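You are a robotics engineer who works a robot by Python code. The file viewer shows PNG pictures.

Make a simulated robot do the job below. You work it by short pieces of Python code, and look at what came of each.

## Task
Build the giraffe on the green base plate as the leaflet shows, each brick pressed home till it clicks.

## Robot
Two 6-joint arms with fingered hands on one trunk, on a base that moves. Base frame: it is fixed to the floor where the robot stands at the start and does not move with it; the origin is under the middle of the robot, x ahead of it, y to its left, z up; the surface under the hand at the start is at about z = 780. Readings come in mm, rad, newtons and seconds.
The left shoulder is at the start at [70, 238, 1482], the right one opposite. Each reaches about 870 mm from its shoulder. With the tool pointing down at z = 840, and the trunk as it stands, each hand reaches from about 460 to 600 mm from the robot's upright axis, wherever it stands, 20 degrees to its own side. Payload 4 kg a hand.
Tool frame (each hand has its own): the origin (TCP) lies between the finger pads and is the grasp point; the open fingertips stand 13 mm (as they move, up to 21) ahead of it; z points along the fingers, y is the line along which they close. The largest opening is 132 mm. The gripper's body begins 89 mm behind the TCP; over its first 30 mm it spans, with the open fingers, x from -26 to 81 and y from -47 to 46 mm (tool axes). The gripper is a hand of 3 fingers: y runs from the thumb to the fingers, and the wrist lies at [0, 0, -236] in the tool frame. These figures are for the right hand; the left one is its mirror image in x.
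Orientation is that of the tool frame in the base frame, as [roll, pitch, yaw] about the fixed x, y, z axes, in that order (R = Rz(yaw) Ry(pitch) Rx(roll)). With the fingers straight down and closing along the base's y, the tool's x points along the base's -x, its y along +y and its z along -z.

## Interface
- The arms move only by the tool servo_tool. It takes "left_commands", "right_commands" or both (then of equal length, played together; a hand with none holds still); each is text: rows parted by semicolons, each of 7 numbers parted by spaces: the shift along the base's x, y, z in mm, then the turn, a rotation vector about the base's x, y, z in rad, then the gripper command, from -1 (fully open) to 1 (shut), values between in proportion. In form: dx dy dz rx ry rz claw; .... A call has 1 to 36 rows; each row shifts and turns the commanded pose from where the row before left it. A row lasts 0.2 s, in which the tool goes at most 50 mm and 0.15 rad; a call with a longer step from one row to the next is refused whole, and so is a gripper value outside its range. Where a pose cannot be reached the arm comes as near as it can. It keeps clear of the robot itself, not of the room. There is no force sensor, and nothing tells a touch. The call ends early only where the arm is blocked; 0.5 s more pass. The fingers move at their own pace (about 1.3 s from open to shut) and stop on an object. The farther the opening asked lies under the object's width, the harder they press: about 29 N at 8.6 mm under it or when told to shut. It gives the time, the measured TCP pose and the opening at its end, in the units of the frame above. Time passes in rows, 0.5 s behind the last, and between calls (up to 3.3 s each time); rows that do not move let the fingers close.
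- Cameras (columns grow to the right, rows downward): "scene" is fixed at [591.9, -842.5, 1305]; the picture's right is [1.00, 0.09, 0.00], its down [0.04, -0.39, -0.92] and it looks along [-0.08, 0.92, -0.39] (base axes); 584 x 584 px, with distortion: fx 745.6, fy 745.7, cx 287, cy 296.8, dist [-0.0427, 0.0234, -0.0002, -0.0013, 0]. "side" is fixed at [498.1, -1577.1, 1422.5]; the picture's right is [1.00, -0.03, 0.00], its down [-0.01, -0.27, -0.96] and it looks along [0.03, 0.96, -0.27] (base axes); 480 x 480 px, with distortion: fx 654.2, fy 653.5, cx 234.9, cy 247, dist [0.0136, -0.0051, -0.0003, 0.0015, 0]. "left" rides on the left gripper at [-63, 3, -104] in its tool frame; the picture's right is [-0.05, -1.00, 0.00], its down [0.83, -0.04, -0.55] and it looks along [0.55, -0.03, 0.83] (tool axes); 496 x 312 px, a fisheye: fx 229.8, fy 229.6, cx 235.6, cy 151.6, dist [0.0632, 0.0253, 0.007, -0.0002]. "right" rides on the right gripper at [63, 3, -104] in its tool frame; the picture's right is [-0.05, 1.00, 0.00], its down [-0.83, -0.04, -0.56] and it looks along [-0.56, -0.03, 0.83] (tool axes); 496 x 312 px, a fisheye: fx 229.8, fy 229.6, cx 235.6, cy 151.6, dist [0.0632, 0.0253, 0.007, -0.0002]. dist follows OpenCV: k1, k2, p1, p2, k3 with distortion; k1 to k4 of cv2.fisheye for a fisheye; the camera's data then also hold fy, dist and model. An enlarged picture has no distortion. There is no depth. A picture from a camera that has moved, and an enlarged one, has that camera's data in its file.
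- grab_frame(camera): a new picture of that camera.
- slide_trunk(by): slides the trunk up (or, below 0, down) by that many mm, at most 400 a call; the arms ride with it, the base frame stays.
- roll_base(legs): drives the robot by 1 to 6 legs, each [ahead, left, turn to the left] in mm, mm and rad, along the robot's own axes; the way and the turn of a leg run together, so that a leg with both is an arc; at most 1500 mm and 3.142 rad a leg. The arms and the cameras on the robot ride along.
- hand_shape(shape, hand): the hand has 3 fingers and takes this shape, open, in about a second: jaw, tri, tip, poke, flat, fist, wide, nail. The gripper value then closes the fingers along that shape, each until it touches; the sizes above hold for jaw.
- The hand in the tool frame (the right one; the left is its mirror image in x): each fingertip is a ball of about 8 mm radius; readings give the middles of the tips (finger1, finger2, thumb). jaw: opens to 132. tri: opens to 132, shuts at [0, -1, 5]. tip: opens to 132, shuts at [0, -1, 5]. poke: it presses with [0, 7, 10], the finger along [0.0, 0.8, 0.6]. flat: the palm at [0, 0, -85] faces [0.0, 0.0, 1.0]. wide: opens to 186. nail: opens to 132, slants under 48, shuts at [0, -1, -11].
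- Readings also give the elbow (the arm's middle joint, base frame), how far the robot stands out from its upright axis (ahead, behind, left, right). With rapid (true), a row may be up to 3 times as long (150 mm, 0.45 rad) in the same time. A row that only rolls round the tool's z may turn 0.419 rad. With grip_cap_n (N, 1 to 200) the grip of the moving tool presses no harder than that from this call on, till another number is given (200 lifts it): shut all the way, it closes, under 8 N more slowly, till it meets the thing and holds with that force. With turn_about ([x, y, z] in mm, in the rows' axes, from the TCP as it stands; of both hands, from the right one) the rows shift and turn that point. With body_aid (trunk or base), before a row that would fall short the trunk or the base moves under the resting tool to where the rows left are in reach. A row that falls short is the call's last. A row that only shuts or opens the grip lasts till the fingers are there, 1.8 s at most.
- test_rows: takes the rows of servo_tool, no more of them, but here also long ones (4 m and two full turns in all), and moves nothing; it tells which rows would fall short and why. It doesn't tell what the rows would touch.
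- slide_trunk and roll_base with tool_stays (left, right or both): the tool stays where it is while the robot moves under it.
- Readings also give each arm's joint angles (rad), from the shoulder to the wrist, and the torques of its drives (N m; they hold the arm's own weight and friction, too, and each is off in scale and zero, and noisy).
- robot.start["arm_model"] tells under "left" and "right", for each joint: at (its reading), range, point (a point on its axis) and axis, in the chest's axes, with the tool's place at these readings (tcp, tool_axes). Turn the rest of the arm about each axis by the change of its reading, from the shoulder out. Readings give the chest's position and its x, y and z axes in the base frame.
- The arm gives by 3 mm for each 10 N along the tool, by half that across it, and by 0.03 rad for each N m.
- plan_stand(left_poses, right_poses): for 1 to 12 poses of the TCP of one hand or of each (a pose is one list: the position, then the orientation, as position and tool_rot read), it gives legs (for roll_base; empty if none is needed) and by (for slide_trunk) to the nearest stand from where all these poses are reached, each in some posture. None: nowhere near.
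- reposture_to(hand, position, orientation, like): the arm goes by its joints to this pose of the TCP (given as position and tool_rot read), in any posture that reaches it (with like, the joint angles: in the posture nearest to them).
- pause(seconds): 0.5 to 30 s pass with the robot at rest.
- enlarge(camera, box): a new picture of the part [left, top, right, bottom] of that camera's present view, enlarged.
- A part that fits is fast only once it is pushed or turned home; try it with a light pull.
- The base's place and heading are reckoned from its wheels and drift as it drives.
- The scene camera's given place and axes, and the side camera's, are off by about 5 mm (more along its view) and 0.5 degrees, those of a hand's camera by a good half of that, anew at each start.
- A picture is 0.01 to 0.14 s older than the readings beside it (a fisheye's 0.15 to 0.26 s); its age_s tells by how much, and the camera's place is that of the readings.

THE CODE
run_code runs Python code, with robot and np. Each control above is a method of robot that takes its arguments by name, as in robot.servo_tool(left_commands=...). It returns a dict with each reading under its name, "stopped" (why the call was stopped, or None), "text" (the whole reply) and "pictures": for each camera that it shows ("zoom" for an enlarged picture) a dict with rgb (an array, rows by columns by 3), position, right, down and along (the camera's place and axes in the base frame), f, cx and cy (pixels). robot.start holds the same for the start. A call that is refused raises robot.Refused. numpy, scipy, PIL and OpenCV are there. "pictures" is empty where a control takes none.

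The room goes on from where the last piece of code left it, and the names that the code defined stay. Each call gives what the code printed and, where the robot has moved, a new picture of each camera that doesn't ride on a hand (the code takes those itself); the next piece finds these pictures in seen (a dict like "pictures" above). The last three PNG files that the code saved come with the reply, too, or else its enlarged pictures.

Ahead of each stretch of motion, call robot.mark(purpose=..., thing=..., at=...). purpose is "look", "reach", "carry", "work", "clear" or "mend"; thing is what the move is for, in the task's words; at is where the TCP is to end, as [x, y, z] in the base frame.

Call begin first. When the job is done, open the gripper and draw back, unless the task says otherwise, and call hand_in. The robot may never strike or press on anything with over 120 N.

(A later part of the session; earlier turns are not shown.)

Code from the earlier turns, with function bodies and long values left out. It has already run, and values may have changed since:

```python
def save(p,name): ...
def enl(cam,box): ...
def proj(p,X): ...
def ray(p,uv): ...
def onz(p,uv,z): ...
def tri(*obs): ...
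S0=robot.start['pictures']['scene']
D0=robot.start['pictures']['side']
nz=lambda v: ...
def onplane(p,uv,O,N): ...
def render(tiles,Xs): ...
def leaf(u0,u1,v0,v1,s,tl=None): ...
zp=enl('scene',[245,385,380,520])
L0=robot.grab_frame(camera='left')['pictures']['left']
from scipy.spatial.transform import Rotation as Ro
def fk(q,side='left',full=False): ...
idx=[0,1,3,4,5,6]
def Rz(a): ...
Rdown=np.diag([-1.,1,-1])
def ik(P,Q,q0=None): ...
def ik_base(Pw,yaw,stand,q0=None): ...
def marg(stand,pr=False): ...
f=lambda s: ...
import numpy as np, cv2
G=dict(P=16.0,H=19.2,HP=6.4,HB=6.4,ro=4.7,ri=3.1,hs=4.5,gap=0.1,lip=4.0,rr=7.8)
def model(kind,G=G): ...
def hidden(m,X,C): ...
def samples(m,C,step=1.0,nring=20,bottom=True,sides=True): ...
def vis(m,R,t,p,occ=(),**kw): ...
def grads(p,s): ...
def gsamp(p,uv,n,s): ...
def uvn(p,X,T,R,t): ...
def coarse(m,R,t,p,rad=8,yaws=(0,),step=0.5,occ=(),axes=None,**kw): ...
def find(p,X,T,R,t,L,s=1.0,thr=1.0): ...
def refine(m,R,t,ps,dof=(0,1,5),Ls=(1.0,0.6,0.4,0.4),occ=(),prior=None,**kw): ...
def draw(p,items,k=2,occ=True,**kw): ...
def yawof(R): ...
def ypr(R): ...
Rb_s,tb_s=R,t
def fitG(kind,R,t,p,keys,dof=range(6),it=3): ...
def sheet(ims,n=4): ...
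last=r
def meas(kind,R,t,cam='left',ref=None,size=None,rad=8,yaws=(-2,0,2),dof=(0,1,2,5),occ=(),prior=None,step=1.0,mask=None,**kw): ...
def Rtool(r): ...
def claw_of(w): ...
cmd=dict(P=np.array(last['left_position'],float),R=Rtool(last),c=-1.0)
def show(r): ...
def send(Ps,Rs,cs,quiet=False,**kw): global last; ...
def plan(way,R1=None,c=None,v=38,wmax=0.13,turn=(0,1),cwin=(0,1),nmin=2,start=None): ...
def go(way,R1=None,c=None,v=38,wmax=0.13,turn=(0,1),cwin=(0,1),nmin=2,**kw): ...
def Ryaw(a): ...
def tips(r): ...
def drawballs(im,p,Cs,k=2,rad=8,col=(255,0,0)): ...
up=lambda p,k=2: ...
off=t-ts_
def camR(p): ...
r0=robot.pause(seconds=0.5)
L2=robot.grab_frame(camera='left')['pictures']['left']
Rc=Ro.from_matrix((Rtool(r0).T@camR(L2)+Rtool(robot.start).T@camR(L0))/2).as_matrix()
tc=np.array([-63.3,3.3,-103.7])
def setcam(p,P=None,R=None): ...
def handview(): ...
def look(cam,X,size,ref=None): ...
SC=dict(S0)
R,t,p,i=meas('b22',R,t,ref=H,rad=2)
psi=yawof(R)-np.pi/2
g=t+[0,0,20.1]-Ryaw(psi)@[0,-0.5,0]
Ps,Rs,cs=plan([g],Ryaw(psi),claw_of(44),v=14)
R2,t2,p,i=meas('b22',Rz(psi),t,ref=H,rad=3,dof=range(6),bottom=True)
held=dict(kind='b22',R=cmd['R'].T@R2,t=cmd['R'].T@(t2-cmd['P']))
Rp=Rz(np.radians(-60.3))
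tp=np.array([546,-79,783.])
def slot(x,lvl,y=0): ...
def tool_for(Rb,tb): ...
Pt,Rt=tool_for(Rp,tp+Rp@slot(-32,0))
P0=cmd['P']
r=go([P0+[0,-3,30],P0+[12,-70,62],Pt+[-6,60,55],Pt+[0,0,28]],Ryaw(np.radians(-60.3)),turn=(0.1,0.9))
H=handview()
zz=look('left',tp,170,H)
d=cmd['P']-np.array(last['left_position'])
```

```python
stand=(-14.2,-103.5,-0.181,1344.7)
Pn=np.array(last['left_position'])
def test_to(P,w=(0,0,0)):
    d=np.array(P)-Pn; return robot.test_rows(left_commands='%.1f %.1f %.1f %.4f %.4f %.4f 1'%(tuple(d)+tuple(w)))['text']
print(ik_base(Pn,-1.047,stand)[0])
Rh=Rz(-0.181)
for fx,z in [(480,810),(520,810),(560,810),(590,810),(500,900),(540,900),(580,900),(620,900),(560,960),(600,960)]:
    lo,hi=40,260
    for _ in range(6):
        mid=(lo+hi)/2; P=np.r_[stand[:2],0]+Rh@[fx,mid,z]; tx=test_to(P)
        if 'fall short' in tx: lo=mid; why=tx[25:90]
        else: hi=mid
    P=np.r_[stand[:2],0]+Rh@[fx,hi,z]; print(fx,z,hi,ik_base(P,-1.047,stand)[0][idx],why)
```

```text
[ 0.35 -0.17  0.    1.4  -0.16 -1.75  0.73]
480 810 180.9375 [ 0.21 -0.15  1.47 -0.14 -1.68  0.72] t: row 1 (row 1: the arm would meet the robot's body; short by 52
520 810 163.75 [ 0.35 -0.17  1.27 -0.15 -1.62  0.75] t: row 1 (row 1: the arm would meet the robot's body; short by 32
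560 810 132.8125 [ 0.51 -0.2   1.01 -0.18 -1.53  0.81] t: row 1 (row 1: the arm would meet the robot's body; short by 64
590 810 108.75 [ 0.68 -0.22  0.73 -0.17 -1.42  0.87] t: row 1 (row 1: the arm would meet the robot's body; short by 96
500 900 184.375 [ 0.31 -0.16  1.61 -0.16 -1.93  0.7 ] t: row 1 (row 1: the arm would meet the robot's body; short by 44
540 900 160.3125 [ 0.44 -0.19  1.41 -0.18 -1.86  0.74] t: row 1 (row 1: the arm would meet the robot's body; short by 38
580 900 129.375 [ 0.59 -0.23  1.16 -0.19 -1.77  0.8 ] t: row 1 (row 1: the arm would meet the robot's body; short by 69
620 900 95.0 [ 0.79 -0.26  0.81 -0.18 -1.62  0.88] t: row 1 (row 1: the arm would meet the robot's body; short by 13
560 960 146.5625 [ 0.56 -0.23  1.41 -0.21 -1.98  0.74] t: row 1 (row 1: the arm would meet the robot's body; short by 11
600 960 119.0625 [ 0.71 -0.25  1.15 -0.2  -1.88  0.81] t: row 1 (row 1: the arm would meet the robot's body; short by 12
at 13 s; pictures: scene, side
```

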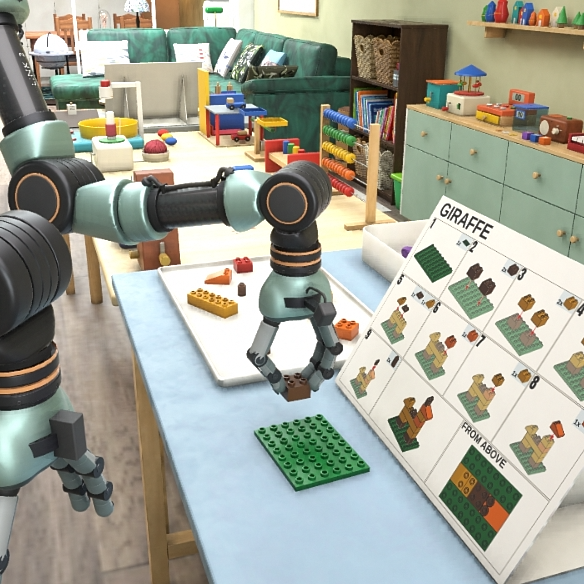

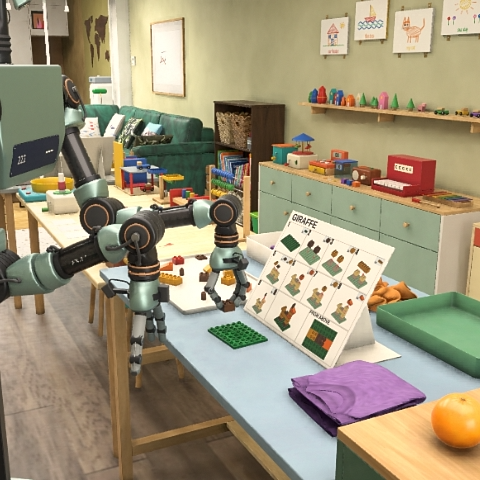

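```python
def ika(P,x,y,h,zc):
    c,s=np.cos(h),np.sin(h); dx=P[0]-x;dy=P[1]-y
    wx=c*dx+s*dy-67; wy=-s*dx+c*dy-236.5; wz=P[2]+236-zc-0.8+0*wx
    D2=wx**2+wy**2+wz**2; L1=np.hypot(320.5,30.6); L2=316.9
    ce=(D2-L1**2-L2**2)/(2*L1*L2); e=np.arccos(np.clip(ce,-1,1))+np.arctan2(30.6,320.5); q4=e+0.093
    a=320.5+L2*np.cos(e); b=30.6+L2*np.sin(e); s2=wy/a; q2=np.arcsin(np.clip(s2,-1,1))
    q1=np.arctan2(wx,-wz)-np.arctan2(b,a*np.cos(q2))
    fz=np.cos(q4)*np.cos(q2)*np.cos(q1)-np.sin(q4)*np.sin(q1); q6=-np.arccos(fz)
    # margins in about mm
    m=np.minimum.reduce([L1+L2-3-np.sqrt(D2),(0.985-s2)*a/2,(q2+0.11+0.16*np.maximum(q1,0))*a,(q6+2.0)*300])
    return m,q1,q2,q4,q6
print(ika(Pn,*stand))
pA=tp+Rp@[-34,0,0]; pB=tp+Rp@[40,0,0]
plateT=[(pA[0],pA[1],800),(pB[0],pB[1],800),(pA[0],pA[1],900),(pB[0],pB[1],870)]; plateH=[(pB[0],pB[1],905),(pB[0],pB[1],960)]
grp={'plate':plateT,'plateH':plateH,'brB':[(464,338,805),(464,338,855)],'yA':[(538,304,805),(538,304,855)],'yB':[(540,384,805),(540,384,855)],'long':[(352,325,805),(352,325,850)],'ys':[(480,429,805),(480,429,850)],'pl':[(453,572,795),(453,572,845)],'yC':[(503,504,805),(503,504,850)],'os':[(345,453,805),(345,453,845)],'h1':[(392,391,805),(392,391,850)],'h2':[(463,166,805),(463,166,860)],'or':[(585,242,805),(585,242,860)]}
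X,Y,Hh,Z=np.meshgrid(np.arange(-90,70,10.),np.arange(-260,-40,10.),np.arange(-0.6,-0.05,0.025),np.arange(1100,1495,15.),indexing='ij')
Mg={k:np.minimum.reduce([ika(P,X,Y,Hh,Z)[0] for P in v]) for k,v in grp.items()}
def best(keys):
    A=np.minimum.reduce([Mg[k].max(-1) for k in keys]); i=np.unravel_index(A.argmax(),A.shape)
    print(A[i].round(1),X[i][0],Y[i][0],Hh[i][0].round(3))
    for k in Mg: 
        ok=Z[i][Mg[k][i]>3]; print('   ',k,Mg[k][i].max().round(0),(ok.min(),ok.max()) if len(ok) else None)
best(list(Mg))
best([k for k in Mg if k not in('pl',)])
```

```text
(np.float64(-0.06631638853532609), np.float64(0.35005997095992714), np.float64(-0.16617379849067096), np.float64(1.3975898413672727), np.float64(-1.7499156571241805))
13.5 -70.0 -110.0 -0.225
    plate 14.0 (np.float64(1295.0), np.float64(1325.0))
    plateH 23.0 (np.float64(1280.0), np.float64(1430.0))
    brB 56.0 (np.float64(1145.0), np.float64(1445.0))
    yA 67.0 (np.float64(1160.0), np.float64(1385.0))
    yB 51.0 (np.float64(1115.0), np.float64(1310.0))
    long 62.0 (np.float64(1340.0), np.float64(1490.0))
    ys 39.0 (np.float64(1100.0), np.float64(1370.0))
    pl 13.0 (np.float64(1100.0), np.float64(1160.0))
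    yC 27.0 (np.float64(1100.0), np.float64(1220.0))
    os 35.0 (np.float64(1370.0), np.float64(1475.0))
    h1 47.0 (np.float64(1325.0), np.float64(1475.0))
    h2 95.0 (np.float64(1250.0), np.float64(1490.0))
    or 49.0 (np.float64(1175.0), np.float64(1340.0))
22.4 -50.0 -50.0 -0.35
    plate 23.0 (np.float64(1310.0), np.float64(1355.0))
    plateH 24.0 (np.float64(1310.0), np.float64(1460.0))
    brB 56.0 (np.float64(1310.0), np.float64(1490.0))
    yA 62.0 (np.float64(1100.0), np.float64(1460.0))
    yB 44.0 (np.float64(1205.0), np.float64(1415.0))
    long 60.0 (np.float64(1385.0), np.float64(1490.0))
    ys 39.0 (np.float64(1325.0), np.float64(1445.0))
    pl 8.0 (np.float64(1310.0), np.float64(1325.0))
    yC 22.0 (np.float64(1280.0), np.float64(1355.0))
    os 41.0 (np.float64(1415.0), np.float64(1490.0))
    h1 52.0 (np.float64(1385.0), np.float64(1490.0))
    h2 99.0 (np.float64(1220.0), np.float64(1490.0))
    or 75.0 (np.float64(1190.0), np.float64(1415.0))
at 13 s; pictures: none, as the robot has not moved
```

```python
Zs=np.arange(1100,1495,5.)
for st in [(-50,-50,-0.35),(-55,-60,-0.32),(-60,-75,-0.29),(-52,-65,-0.31),(-48,-60,-0.33)]:
    print(st)
    for k,v in grp.items():
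        m=np.minimum.reduce([ika(P,st[0],st[1],st[2],Zs)[0] for P in v]); ok=Zs[m>4]
        print('   %-7s best %3d at %d range %s | at1320 %4d at1340 %4d at1400 %4d'%(k,m.max(),Zs[m.argmax()],(int(ok.min()),int(ok.max())) if len(ok) else None,m[Zs==1320][0],m[Zs==1340][0],m[Zs==1400][0]))
```

```text
(-50, -50, -0.35)
   plate   best  22 at 1325 range (1305, 1360) | at1320   18 at1340   15 at1400  -15
   plateH  best  25 at 1425 range (1310, 1465) | at1320   13 at1340   17 at1400   22
   brB     best  59 at 1440 range (1315, 1490) | at1320    7 at1340   14 at1400   40
   yA      best  64 at 1365 range (1100, 1460) | at1320   48 at1340   55 at1400   43
   yB      best  46 at 1345 range (1200, 1420) | at1320   36 at1340   44 at1400   16
   long    best  60 at 1490 range (1390, 1490) | at1320  -22 at1340  -15 at1400   10
   ys      best  38 at 1395 range (1315, 1450) | at1320    6 at1340   13 at1400   38
   pl      best  10 at 1320 range (1305, 1330) | at1320   10 at1340    0 at1400  -30
   yC      best  22 at 1325 range (1275, 1365) | at1320   20 at1340   16 at1400  -14
   os      best  44 at 1480 range (1415, 1490) | at1320  -36 at1340  -28 at1400   -1
   h1      best  52 at 1475 range (1390, 1490) | at1320  -22 at1340  -15 at1400   10
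   h2      best 102 at 1425 range (1220, 1490) | at1320   58 at1340   65 at1400   91
   or      best  75 at 1290 range (1185, 1425) | at1320   63 at1340   53 at1400   20
(-55, -60, -0.32)
   plate   best  19 at 1320 range (1300, 1350) | at1320   19 at1340    9 at1400  -21
   plateH  best  22 at 1415 range (1300, 1455) | at1320   14 at1340   14 at1400   19
   brB     best  60 at 1425 range (1290, 1490) | at1320   15 at1340   22 at1400   48
   yA      best  66 at 1340 range (1105, 1445) | at1320   58 at1340   66 at1400   33
   yB      best  47 at 1320 range (1100, 1400) | at1320   47 at1340   38 at1400    6
   long    best  64 at 1490 range (1380, 1490) | at1320  -18 at1340  -11 at1400   14
   ys      best  40 at 1380 range (1290, 1440) | at1320   15 at1340   23 at1400   28
   pl      best  10 at 1295 range (1275, 1310) | at1320    0 at1340   -9 at1400  -40
   yC      best  23 at 1300 range (1240, 1340) | at1320   15 at1340    6 at1400  -24
   os      best  42 at 1470 range (1405, 1490) | at1320  -31 at1340  -23 at1400    3
   h1      best  52 at 1465 range (1375, 1490) | at1320  -17 at1340   -9 at1400   16
   h2      best 103 at 1410 range (1240, 1490) | at1320   57 at1340   71 at1400   98
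   or      best  68 at 1285 range (1190, 1410) | at1320   52 at1340   42 at1400   10
(-60, -75, -0.29)
   plate   best  18 at 1310 range (1295, 1340) | at1320   14 at1340    5 at1400  -25
   plateH  best  21 at 1405 range (1295, 1445) | at1320   14 at1340   15 at1400   21
   brB     best  59 at 1405 range (1260, 1490) | at1320   22 at1340   30 at1400   56
   yA      best  66 at 1315 range (1130, 1430) | at1320   65 at1340   55 at1400   22
   yB      best  48 at 1290 range (1100, 1380) | at1320   35 at1340   25 at1400   -5
   long    best  69 at 1490 range (1370, 1490) | at1320  -14 at1340   -7 at1400   18
   ys      best  39 at 1355 range (1255, 1420) | at1320   25 at1340   33 at1400   16
   pl      best  10 at 1260 range (1240, 1275) | at1320  -14 at1340  -23 at1400  -53
   yC      best  23 at 1265 range (1175, 1310) | at1320    1 at1340   -7 at1400  -37
   os      best  41 at 1460 range (1395, 1490) | at1320  -26 at1340  -18 at1400    8
   h1      best  51 at 1455 range (1360, 1490) | at1320  -11 at1340   -3 at1400   23
   h2      best 103 at 1400 range (1245, 1490) | at1320   56 at1340   70 at1400  103
   or      best  63 at 1270 range (1190, 1390) | at1320   41 at1340   31 at1400    0
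(-52, -65, -0.31)
   plate   best  17 at 1325 range (1300, 1355) | at1320   17 at1340   11 at1400  -19
   plateH  best  19 at 1425 range (1305, 1460) | at1320    9 at1340   10 at1400   15
   brB     best  59 at 1425 range (1285, 1490) | at1320   15 at1340   22 at1400   49
   yA      best  66 at 1340 range (1110, 1445) | at1320   59 at1340   66 at1400   33
   yB      best  47 at 1320 range (1100, 1400) | at1320   47 at1340   37 at1400    5
   long    best  64 at 1490 range (1380, 1490) | at1320  -18 at1340  -10 at1400   14
   ys      best  39 at 1375 range (1285, 1435) | at1320   16 at1340   24 at1400   27
   pl      best  10 at 1290 range (1270, 1305) | at1320   -2 at1340  -11 at1400  -42
   yC      best  23 at 1295 range (1230, 1340) | at1320   14 at1340    4 at1400  -25
   os      best  43 at 1470 range (1405, 1490) | at1320  -30 at1340  -23 at1400    3
   h1      best  52 at 1465 range (1375, 1490) | at1320  -16 at1340   -9 at1400   17
   h2      best 102 at 1410 range (1240, 1490) | at1320   57 at1340   71 at1400   98
   or      best  68 at 1285 range (1190, 1410) | at1320   52 at1340   43 at1400   10
(-48, -60, -0.33)
   plate   best  20 at 1330 range (1305, 1365) | at1320   18 at1340   17 at1400  -14
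   plateH  best  22 at 1435 range (1310, 1470) | at1320   12 at1340   12 at1400   17
   brB     best  59 at 1435 range (1305, 1490) | at1320    9 at1340   16 at1400   43
   yA      best  65 at 1355 range (1100, 1455) | at1320   51 at1340   58 at1400   40
   yB      best  46 at 1335 range (1175, 1410) | at1320   40 at1340   44 at1400   12
   long    best  61 at 1490 range (1385, 1490) | at1320  -21 at1340  -14 at1400   11
   ys      best  39 at 1390 range (1305, 1445) | at1320    9 at1340   17 at1400   33
   pl      best   9 at 1305 range (1290, 1320) | at1320    4 at1340   -5 at1400  -36
   yC      best  23 at 1315 range (1260, 1355) | at1320   20 at1340   11 at1400  -19
   os      best  43 at 1475 range (1410, 1490) | at1320  -34 at1340  -26 at1400    0
   h1      best  51 at 1475 range (1385, 1490) | at1320  -21 at1340  -13 at1400   12
   h2      best 102 at 1420 range (1225, 1490) | at1320   59 at1340   67 at1400   92
   or      best  74 at 1290 range (1185, 1420) | at1320   60 at1340   50 at1400   17
at 13 s; pictures: none, as the robot has not moved
```

```python
robot.mark(purpose='carry',thing='first brown 2x2 brick',at=list(Pt))
r=robot.roll_base(legs=[[-46.5,33.3,-0.144]],tool_stays='left'); print(r['text']); last=r
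cmd.update(P=np.array(r['left_position'],float),R=Rtool(r))
H=handview(); save(H,'a.png')
mb=model('base')
def fingermask(p,r=None):
    hsv=cv2.cvtColor(np.ascontiguousarray(p['rgb']),cv2.COLOR_RGB2HSV)
    return None
Rh_,th_,p,i=meas('b22',cmd['R']@held['R'],cmd['P']+cmd['R']@held['t'],ref=H,rad=2,dof=range(6)); held.update(R=cmd['R'].T@Rh_,t=cmd['R'].T@(th_-cmd['P'])); print(held['t'],ypr(Rdown@held['R']),i)
R_,t_,p,i=meas('base',Rp,tp,ref=H,rad=7,size=200,dof=range(6),occ=[(model('b22'),Rh_,th_)]); print(t_,ypr(R_),i)
save(draw(p,[(mb,R_,t_),(model('b22'),Rh_,th_)]),'b.png')
```

```text
time: 15.6
left_position: [527.0, -27.5, 852.0]
left_tool_rot: [-3.141, 0.002, 2.087]
left_opening: 29.5
left_shape: jaw
left_fingertips: [[-11.9, 21.9, 4.5], [12.2, 21.5, 3.7], [-0.5, -21.1, 3.4]]
left_joint angles: [0.4, -0.059, 0.0, 1.347, -0.056, -1.745, 0.852]
left_joint torques: [11.34, -1.73, -0.46, 7.23, -0.02, -0.01, -0.06]
left_elbow: [226.3, 77.4, 1060.6]
right_position: [282.2, -422.9, 893.5]
right_tool_rot: [3.14, -0.003, 2.823]
right_opening: 132.1
right_shape: jaw
right_fingertips: [[12.0, 73.0, 4.6], [-12.2, 74.2, 5.1], [0.8, -74.6, 3.4]]
right_joint angles: [0.096, 0.0, 0.0, 1.901, 0.0, -1.997, -1.571]
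right_joint torques: [7.66, 0.3, -0.32, 5.66, 0.07, -0.09, -0.05]
right_elbow: [-5.7, -326.1, 1027.2]
trunk travel left (down, up): [-790.0, 150.0]
robot x, y, heading: [-50.3, -55.0, -0.317]
stands out: [615.0, 256.0, 296.0, 324.0]
chest position: [-50.4, -60.9, 1344.3]
chest axes: [[0.9493, -0.3144, -0.0022], [0.3144, 0.9493, 0.0001], [0.0021, -0.0008, 1.0]]
[ 0.22 -0.75 20.12] [-2.34 -0.16 -0.17] {'n': 345, 'inl': 0.8, 'med': 0.32, 'sd': array([0.03, 0.03, 0.04, 0.05, 0.07, 0.06])}
[550.91 -84.55 783.96] [ -0.18  -0.35 -60.83] {'n': 1811, 'inl': 0.79, 'med': 0.28, 'sd': array([0.02, 0.02, 0.07, 0.09, 0.08, 0.02])}
at 16 s; pictures: scene, side, a.png, b.png
```

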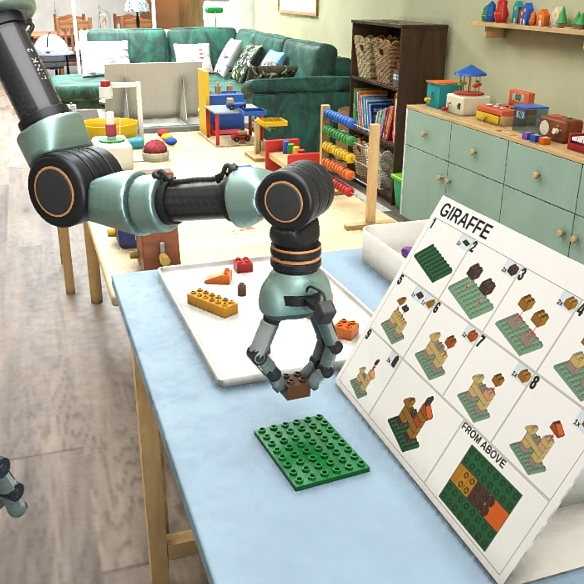

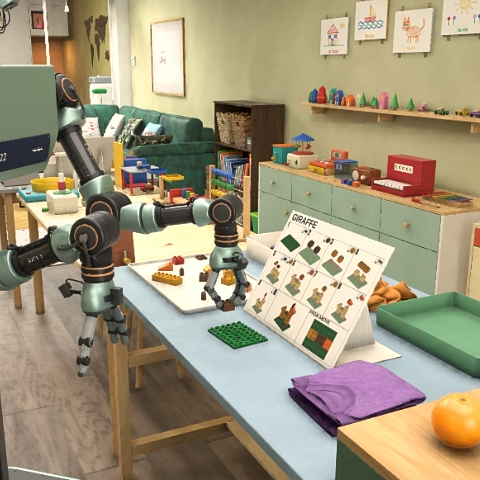

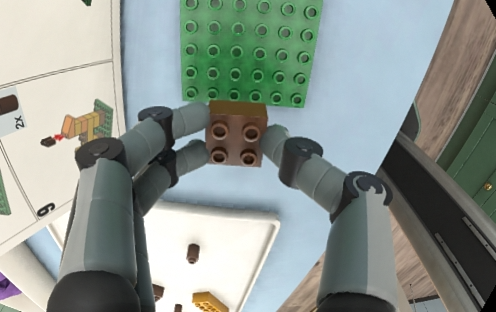

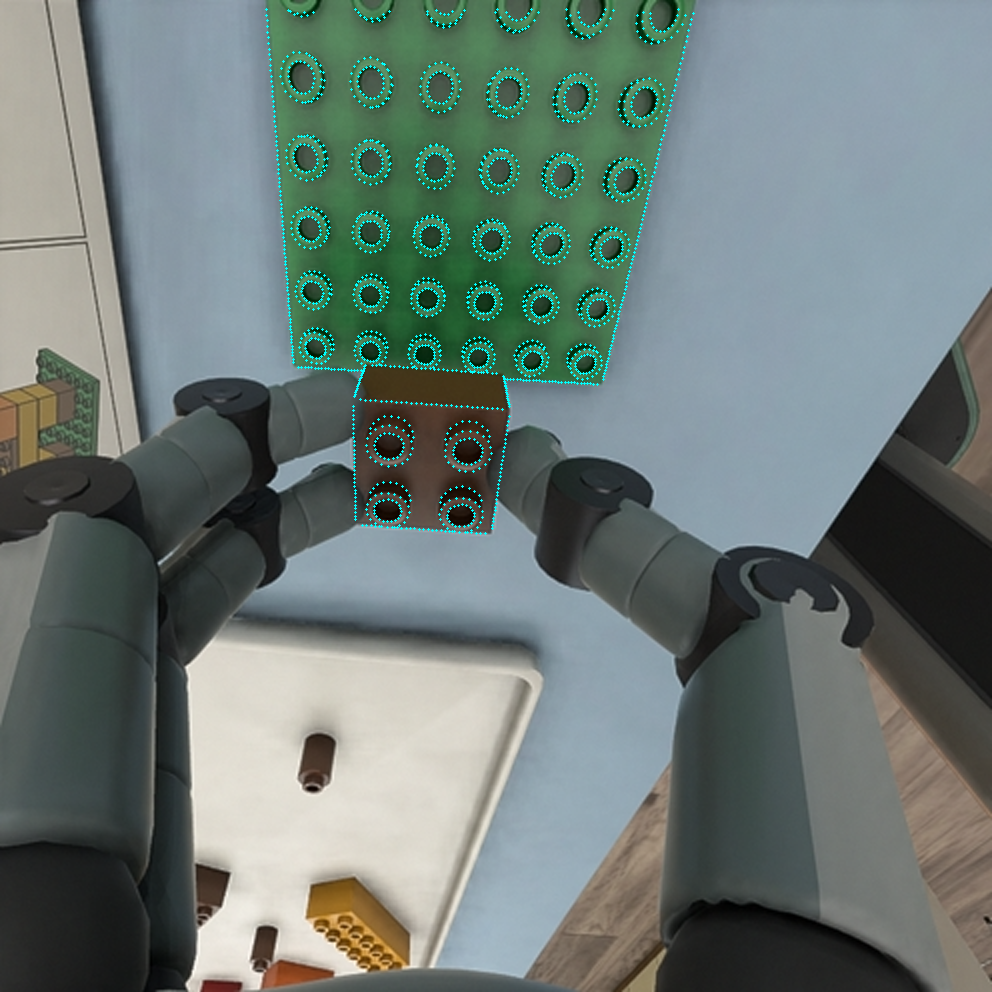

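```python
Rp,tp=R_,t_
built=[]   # (kind, R in plate, t in plate)
def world_items(Rp,tp): return [(model(k),Rp@R,tp+Rp@t) for k,R,t in built]
def held_world(): return cmd['R']@held['R'],cmd['P']+cmd['R']@held['t']
def rel(Rb,tb,Rp,tp): return Rp.T@Rb,Rp.T@(tb-tp)
def survey(tgt,rad=2,radb=2,pic=True,scene=True):
    """plate and held brick in the hand camera (and the scene camera); returns the brick's error in plate axes"""
    global Rp,tp,Rps,tps
    H=handview(); mh=model(held['kind'])
    Rb,tb,pb,ib=meas(held['kind'],*held_world(),ref=H,rad=radb,step=.5,yaws=(0,),dof=range(6))
    held.update(R=cmd['R'].T@Rb,t=cmd['R'].T@(tb-cmd['P']))
    Rp,tp,pp,ip=meas('base',Rp,tp,ref=H,rad=rad,step=.5,yaws=(0,),size=150,dof=range(6),occ=[(mh,Rb,tb)]+world_items(Rp,tp))
    R,t=rel(Rb,tb,Rp,tp); print('hand: err',t-tgt[1],'ypr',ypr(R@tgt[0].T),'| plate',tp,ypr(Rp),ip['inl'],'| in tool',held['t'],ypr(Rdown@held['R']),ib['inl'])
    ims=[draw(pp,[(mb,Rp,tp),(mh,Rb,tb)]+world_items(Rp,tp),k=1.5)]
    if scene:
        ps=look('scene',tps+Rps@(tgt[1]*[0.6,1,0.75]+[0,0,8]),150,S0)
        Rps,tps,i=refine(mb,Rps,tps,ps,dof=(0,1,5),occ=[(mh,Rps@R,tps+Rps@t)]+world_items(Rps,tps),Ls=(1,.6,.4))
        Rs0,ts0=Rps@R,tps+Rps@t
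        Rs1,ts1,i2=refine(mh,Rs0,ts0,ps,dof=(0,2,3,4,5),Ls=(1,.6,.4),prior=[0,0,1,1,1]); R2,t2=rel(Rs1,ts1,Rps,tps)
        print('scene: err',t2-tgt[1],'ypr',ypr(R2@tgt[0].T),i2['inl'],'| plate',tps,ypr(Rps),i['inl'])
        ims.append(cv2.resize(ps['rgb'],(744,744),interpolation=cv2.INTER_CUBIC))
    if pic: save(np.hstack(ims),'a.png')
    return t-tgt[1],R@tgt[0].T
mb=model('base'); Rps,tps,i=refine(mb,Rb_s,np.array([551.05,-81.13,776.16]),zp,dof=range(6)); print(tps,ypr(Rps),i)
tgt=(np.eye(3),slot(-32,0))
Pt,Rt=tool_for(Rp@tgt[0],tp+Rp@(tgt[1]+[0,0,7.5]))
r=go([(cmd['P']+Pt)/2+[2,-4,3],Pt],Rt,v=16); print(r['left_joint torques'])
e=survey(tgt)
```

```text
[550.97 -79.28 774.7 ] [ -0.52  -0.1  -60.94] {'n': 3017, 'inl': 0.91, 'med': 0.33, 'sd': array([0.01, 0.15, 0.1 , 0.01, 0.01, 0.01])}
t 16.9 stop None P [535.9, -56.2, 815.0] ypr [  2.15  -0.29 -60.31] open 29.5 | meas-cmd [ 0.52  0.45 -2.65] [-0.07 -0.03  0.35] | chest z 1344.3
[11.62, -2.92, -0.54, 7.3, -0.02, 0.04, -0.04]
hand: err [-0.76 -0.74  8.4 ] ypr [-0.23 -0.51  0.28] | plate [551.78 -84.84 782.82] [  0.07   0.18 -61.07] 0.75 | in tool [ 0.17 -0.8  20.06] [-2.32 -0.13 -0.13] 0.74
scene: err [-0.59 -0.43  7.73] ypr [ 0.08 -1.12  0.3 ] 0.76 | plate [551.02 -79.3  774.7 ] [ -0.52  -0.1  -60.97] 0.82
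at 17 s; pictures: scene, side, a.png
```

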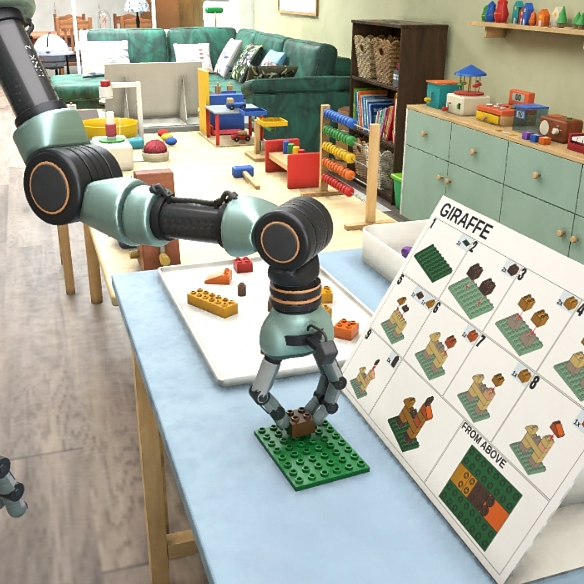

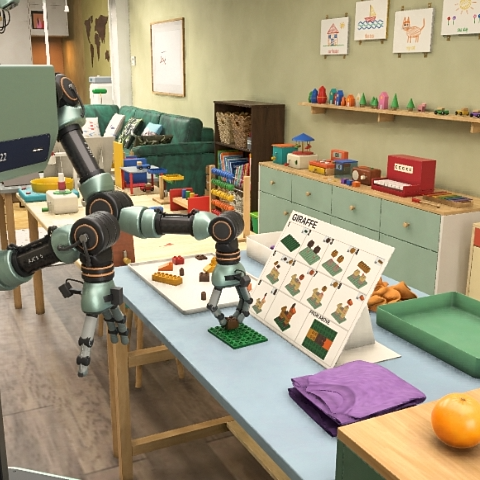

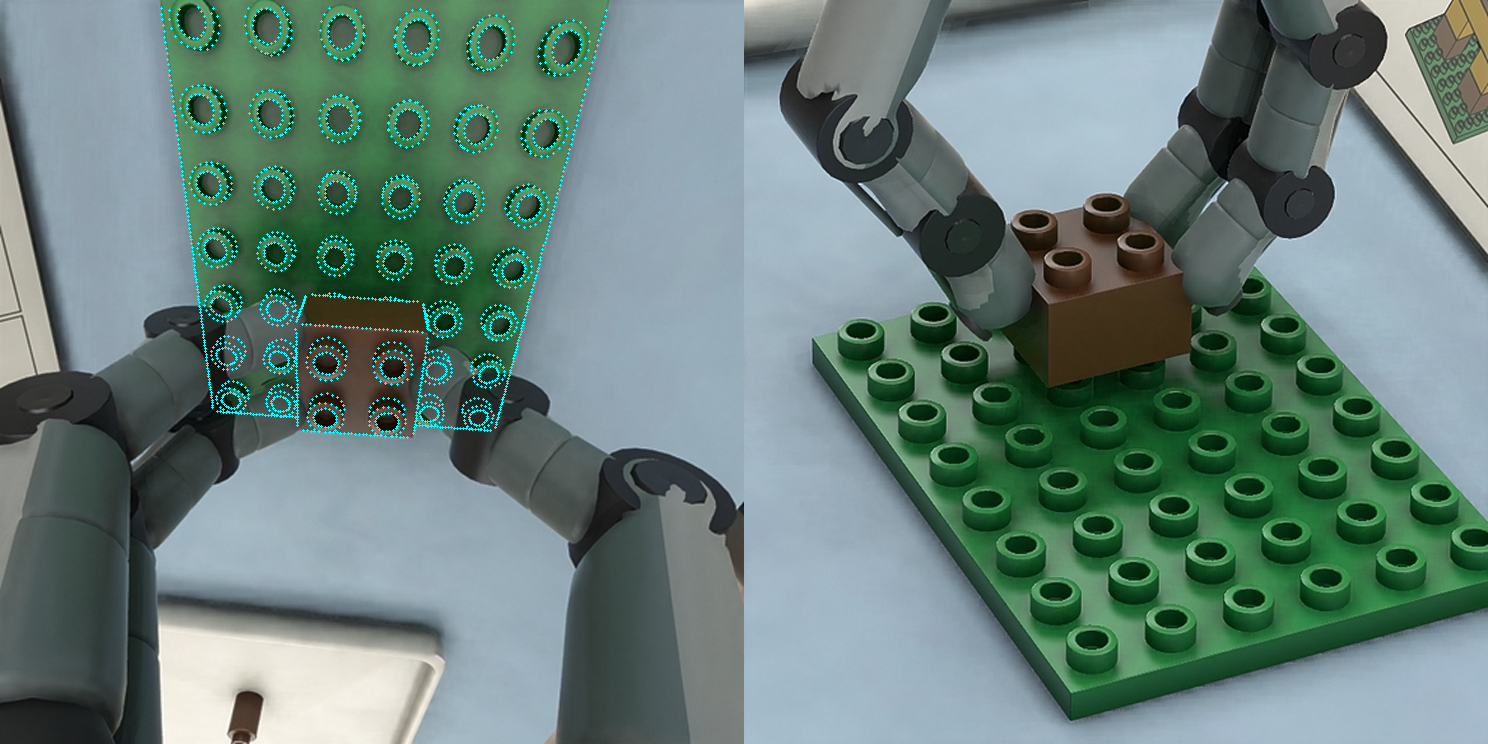

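```python
Pt,Rt=tool_for(Rp@tgt[0],tp+Rp@tgt[1]); Pt=Pt+Rp@[-0.1,-0.15,0.3]
robot.mark(purpose='work',thing='press first brown 2x2 brick home',at=list(Pt))
tp0=tp.copy()
r=send([Pt+[0,0,h] for h in (6.5,4.5,2,0)],[Rt]*4,[1]*4); print(r['left_joint torques'],r['left_fingertips'])
e=survey(tgt,rad=5); print('give',tp0-tp)
```

```text
t 18.0 stop None P [536.3, -59.0, 812.1] ypr [  2.27   0.17 -60.65] open 29.6 | meas-cmd [ 0.07 -1.89  2.55] [-0.17  0.04  0.28] | chest z 1344.4
[9.54, -2.4, -0.45, 4.32, 0.05, -0.06, 0.01] [[-11.9, 21.9, 4.5], [12.2, 21.5, 3.7], [-0.5, -21.1, 3.4]]
hand: err [ 0.24 -0.29  3.53] ypr [-0.16  1.05 -0.13] | plate [551.61 -84.12 779.75] [ -0.04   0.34 -60.84] 0.77 | in tool [ 0.5  -0.84 19.81] [-2.58  1.09 -0.08] 0.7
scene: err [ 0.41 -0.    3.89] ypr [ 0.25  0.83 -0.11] 0.74 | plate [551.02 -79.29 774.7 ] [ -0.52  -0.1  -60.98] 0.8
give [ 0.17 -0.72  3.07]
at 18 s; pictures: scene, side, a.png
```

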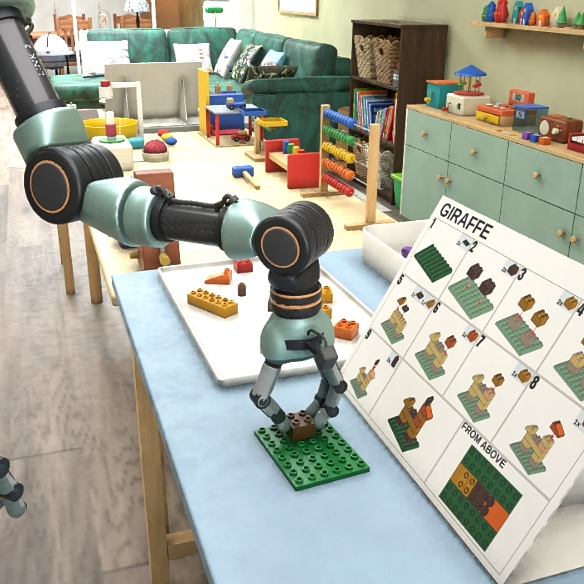

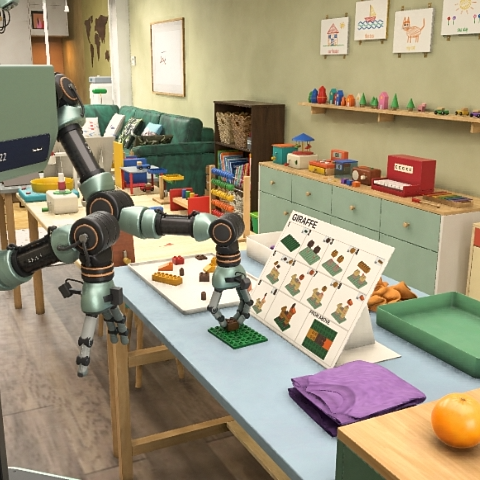

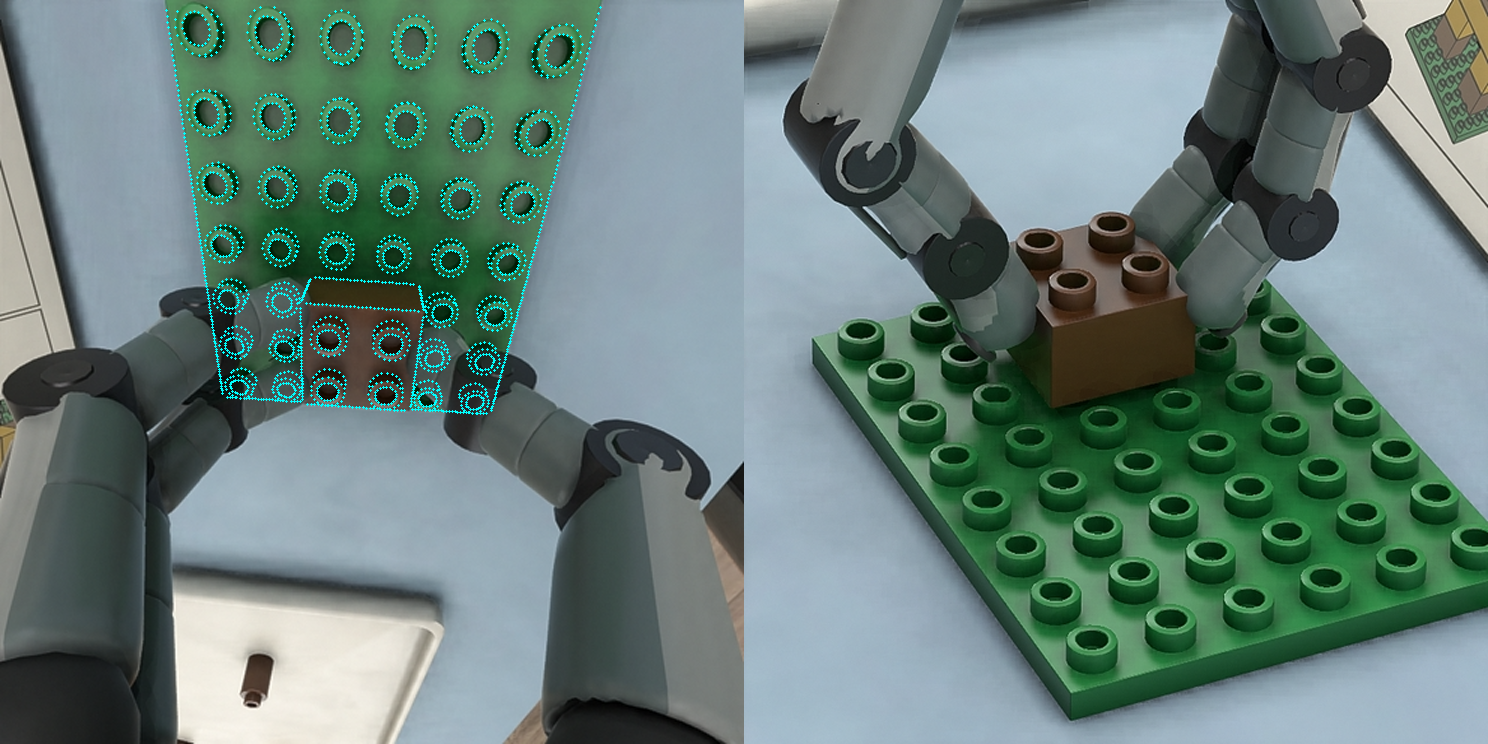

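```python
P_=cmd['P']
r=send([P_+[0,0,-h] for h in (1.5,3,4.5)],[Rt]*3,[1]*3); print(r['left_joint torques'],r['left_fingertips'])
tp=tp+[0,0,-3]
e=survey(tgt,rad=3); print('give',tp0-tp)
```

```text
t 19.0 stop None P [536.5, -57.7, 808.7] ypr [  2.33   0.17 -60.82] open 29.8 | meas-cmd [ 0.27 -0.59  3.65] [-0.14 -0.01  0.11] | chest z 1343.7
[8.83, -1.5, -0.45, 3.76, 0.28, 0.44, -0.08] [[-12.4, 21.0, 4.2], [12.2, 21.5, 3.7], [-0.5, -21.1, 3.4]]
hand: err [-0.66 -0.12  1.29] ypr [0.53 1.61 0.07] | plate [551.58 -84.79 777.86] [ -0.26   0.39 -61.02] 0.77 | in tool [ 0.85 -0.88 19.42] [-2.11  1.7  -0.09] 0.72
scene: err [-0.52  0.13  1.51] ypr [0.49 1.37 0.18] 0.77 | plate [551.29 -80.25 774.7 ] [ -0.52  -0.1  -61.15] 0.8
give [ 0.2  -0.06  4.96]
at 19 s; pictures: scene, side, a.png
```

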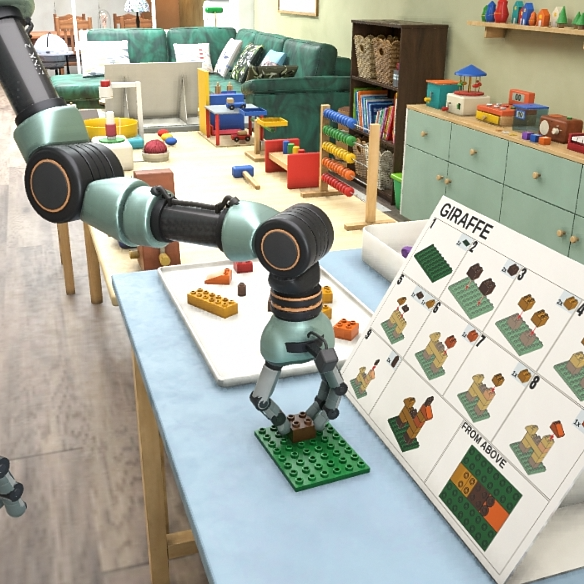

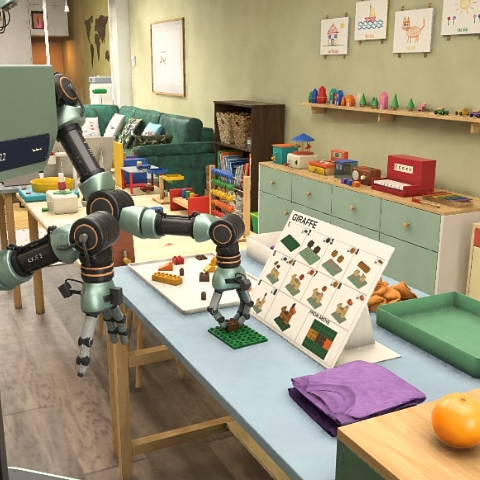

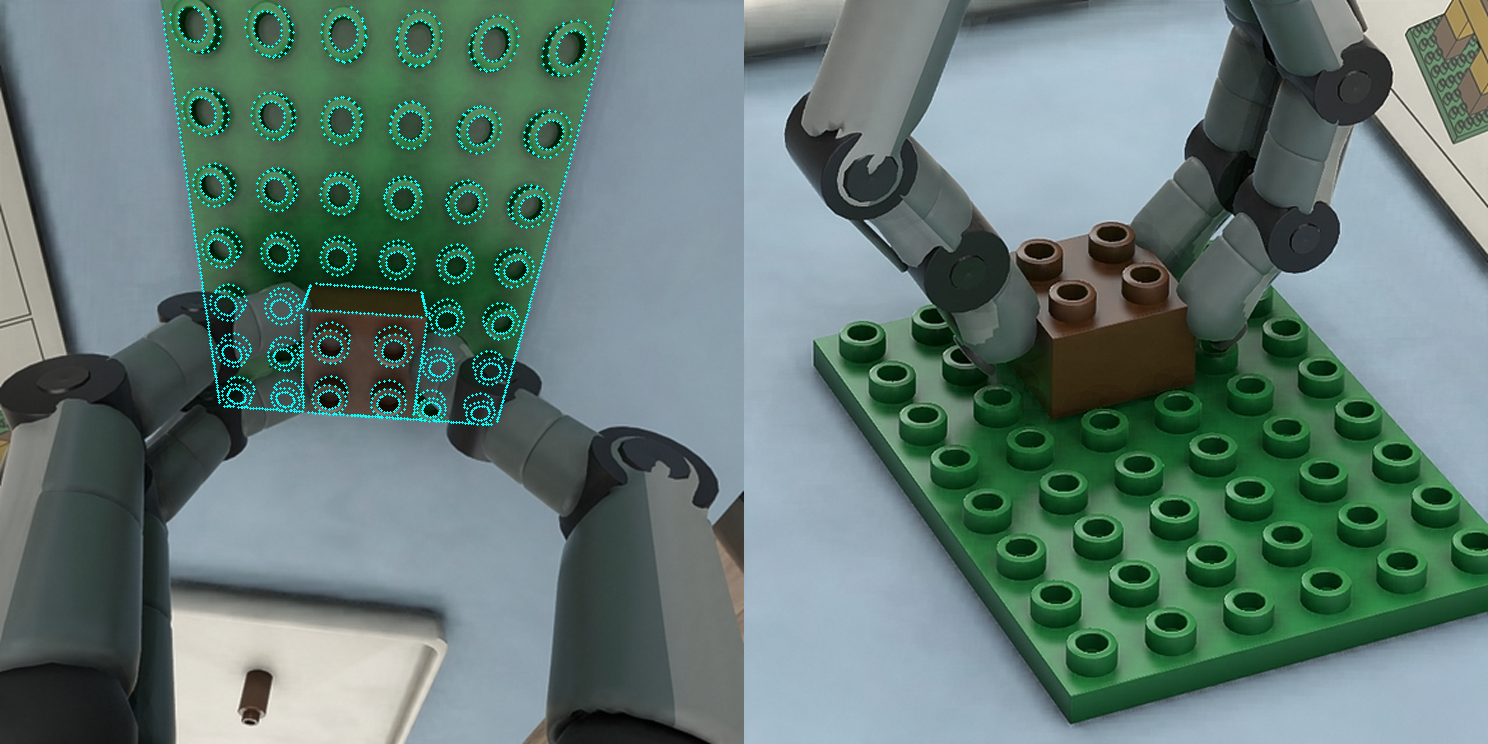

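```python
P_=cmd['P']
r=send([P_+[0,0,-h] for h in (1.5,3,4.5)],[Rt]*3,[1]*3); print(r['left_joint torques'],r['left_fingertips'])
tp=tp+[0,0,-3]
e=survey(tgt,rad=3); print('give',tp0-tp)
```

```text
t 19.9 stop None P [537.2, -58.4, 806.2] ypr [  2.33   0.06 -60.82] open 30.1 | meas-cmd [ 0.97 -1.29  5.65] [-0.25 -0.07  0.11] | chest z 1344.1
[6.96, -1.77, -0.42, 1.58, 0.42, 0.48, -0.04] [[-12.4, 21.0, 4.2], [12.2, 21.5, 3.7], [-0.5, -21.1, 3.4]]
hand: err [-0.51 -0.11 -0.27] ypr [0.14 0.6  0.01] | plate [551.6  -85.05 775.34] [ -0.17   0.41 -61.04] 0.76 | in tool [ 0.48 -0.95 18.97] [-2.42  0.7  -0.13] 0.75
scene: err [-0.38  0.13 -0.17] ypr [ 0.24 -0.02  0.1 ] 0.74 | plate [551.29 -80.3  774.7 ] [ -0.52  -0.1  -61.15] 0.8
give [0.18 0.2  7.48]
at 20 s; pictures: scene, side, a.png
```

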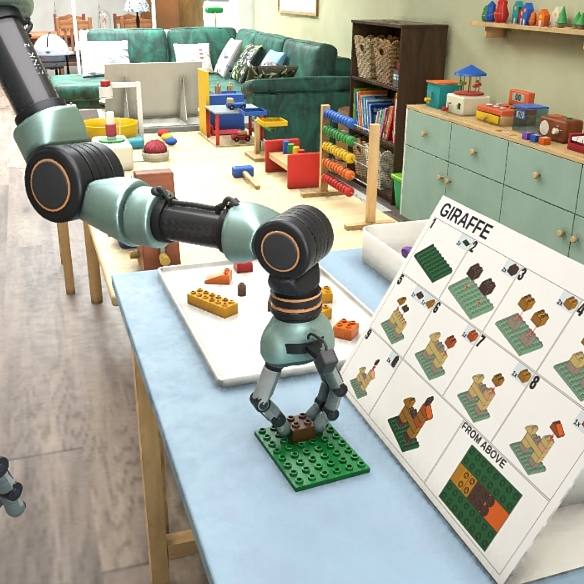

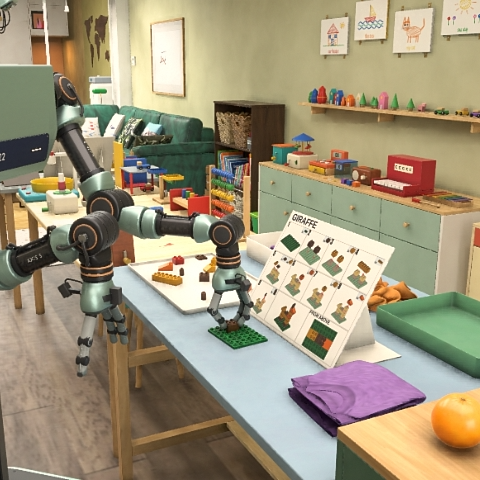

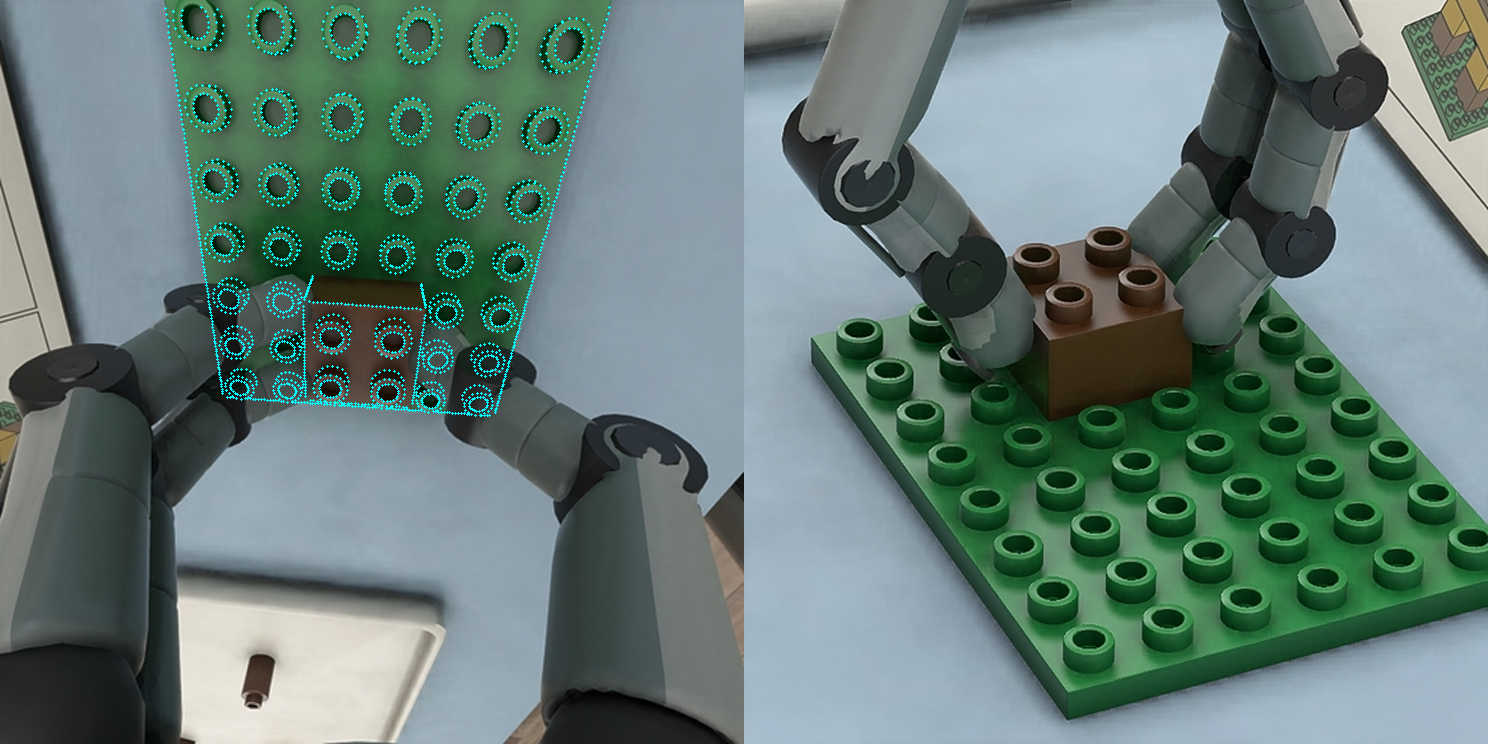

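```python
P_=cmd['P']
r=send([P_+[0,0,-h] for h in (1.5,3,3,0,-4,-8,-10)],[Rt]*7,[1]*7); print(r['left_joint torques'],r['left_fingertips'])
tp=tp0+[0,0,0]
e=survey(tgt,rad=3); print('give',tp0-tp)
def plate_scene(pr=True):
    ps=look('scene',tps+Rps@[0,0,20],165,S0)
    R,t,i=refine(mb,Rps,tps,ps,dof=range(6),occ=world_items(Rps,tps),Ls=(1.5,1,.6,.4),prior=[0,3,0,0,0,0])
    if pr: print('plate in scene',t,ypr(R),i['inl'])
    return R,t,ps
R_,t_,ps=plate_scene(); save(up(ps),'b.png')
```

```text
t 21.5 stop None P [537.0, -57.2, 808.3] ypr [  2.21   0.23 -60.82] open 29.8 | meas-cmd [ 0.77 -0.09 -2.25] [-0.15  0.12  0.11] | chest z 1343.6
[11.8, -2.72, -0.7, 7.44, 0.01, 0.0, -0.06] [[-11.8, 20.8, 5.8], [12.2, 21.5, 3.7], [-0.5, -21.1, 3.4]]
hand: err [-0.57 -0.06 -0.37] ypr [0.08 0.56 0.02] | plate [551.8  -85.16 784.69] [ -0.28   0.25 -61.08] 0.77 | in tool [ 0.35 -0.79 19.83] [-2.59  0.5  -0.15] 0.7
scene: err [-0.49  0.09 -0.26] ypr [-0.88 -0.06  0.09] 0.66 | plate [551.43 -79.4  774.7 ] [ -0.52  -0.1  -61.28] 0.58
give [-0.02  0.32 -1.87]
plate in scene [551.36 -79.64 774.72] [ -0.81  -0.23 -61.24] 0.61
at 22 s; pictures: scene, side, a.png, b.png
```

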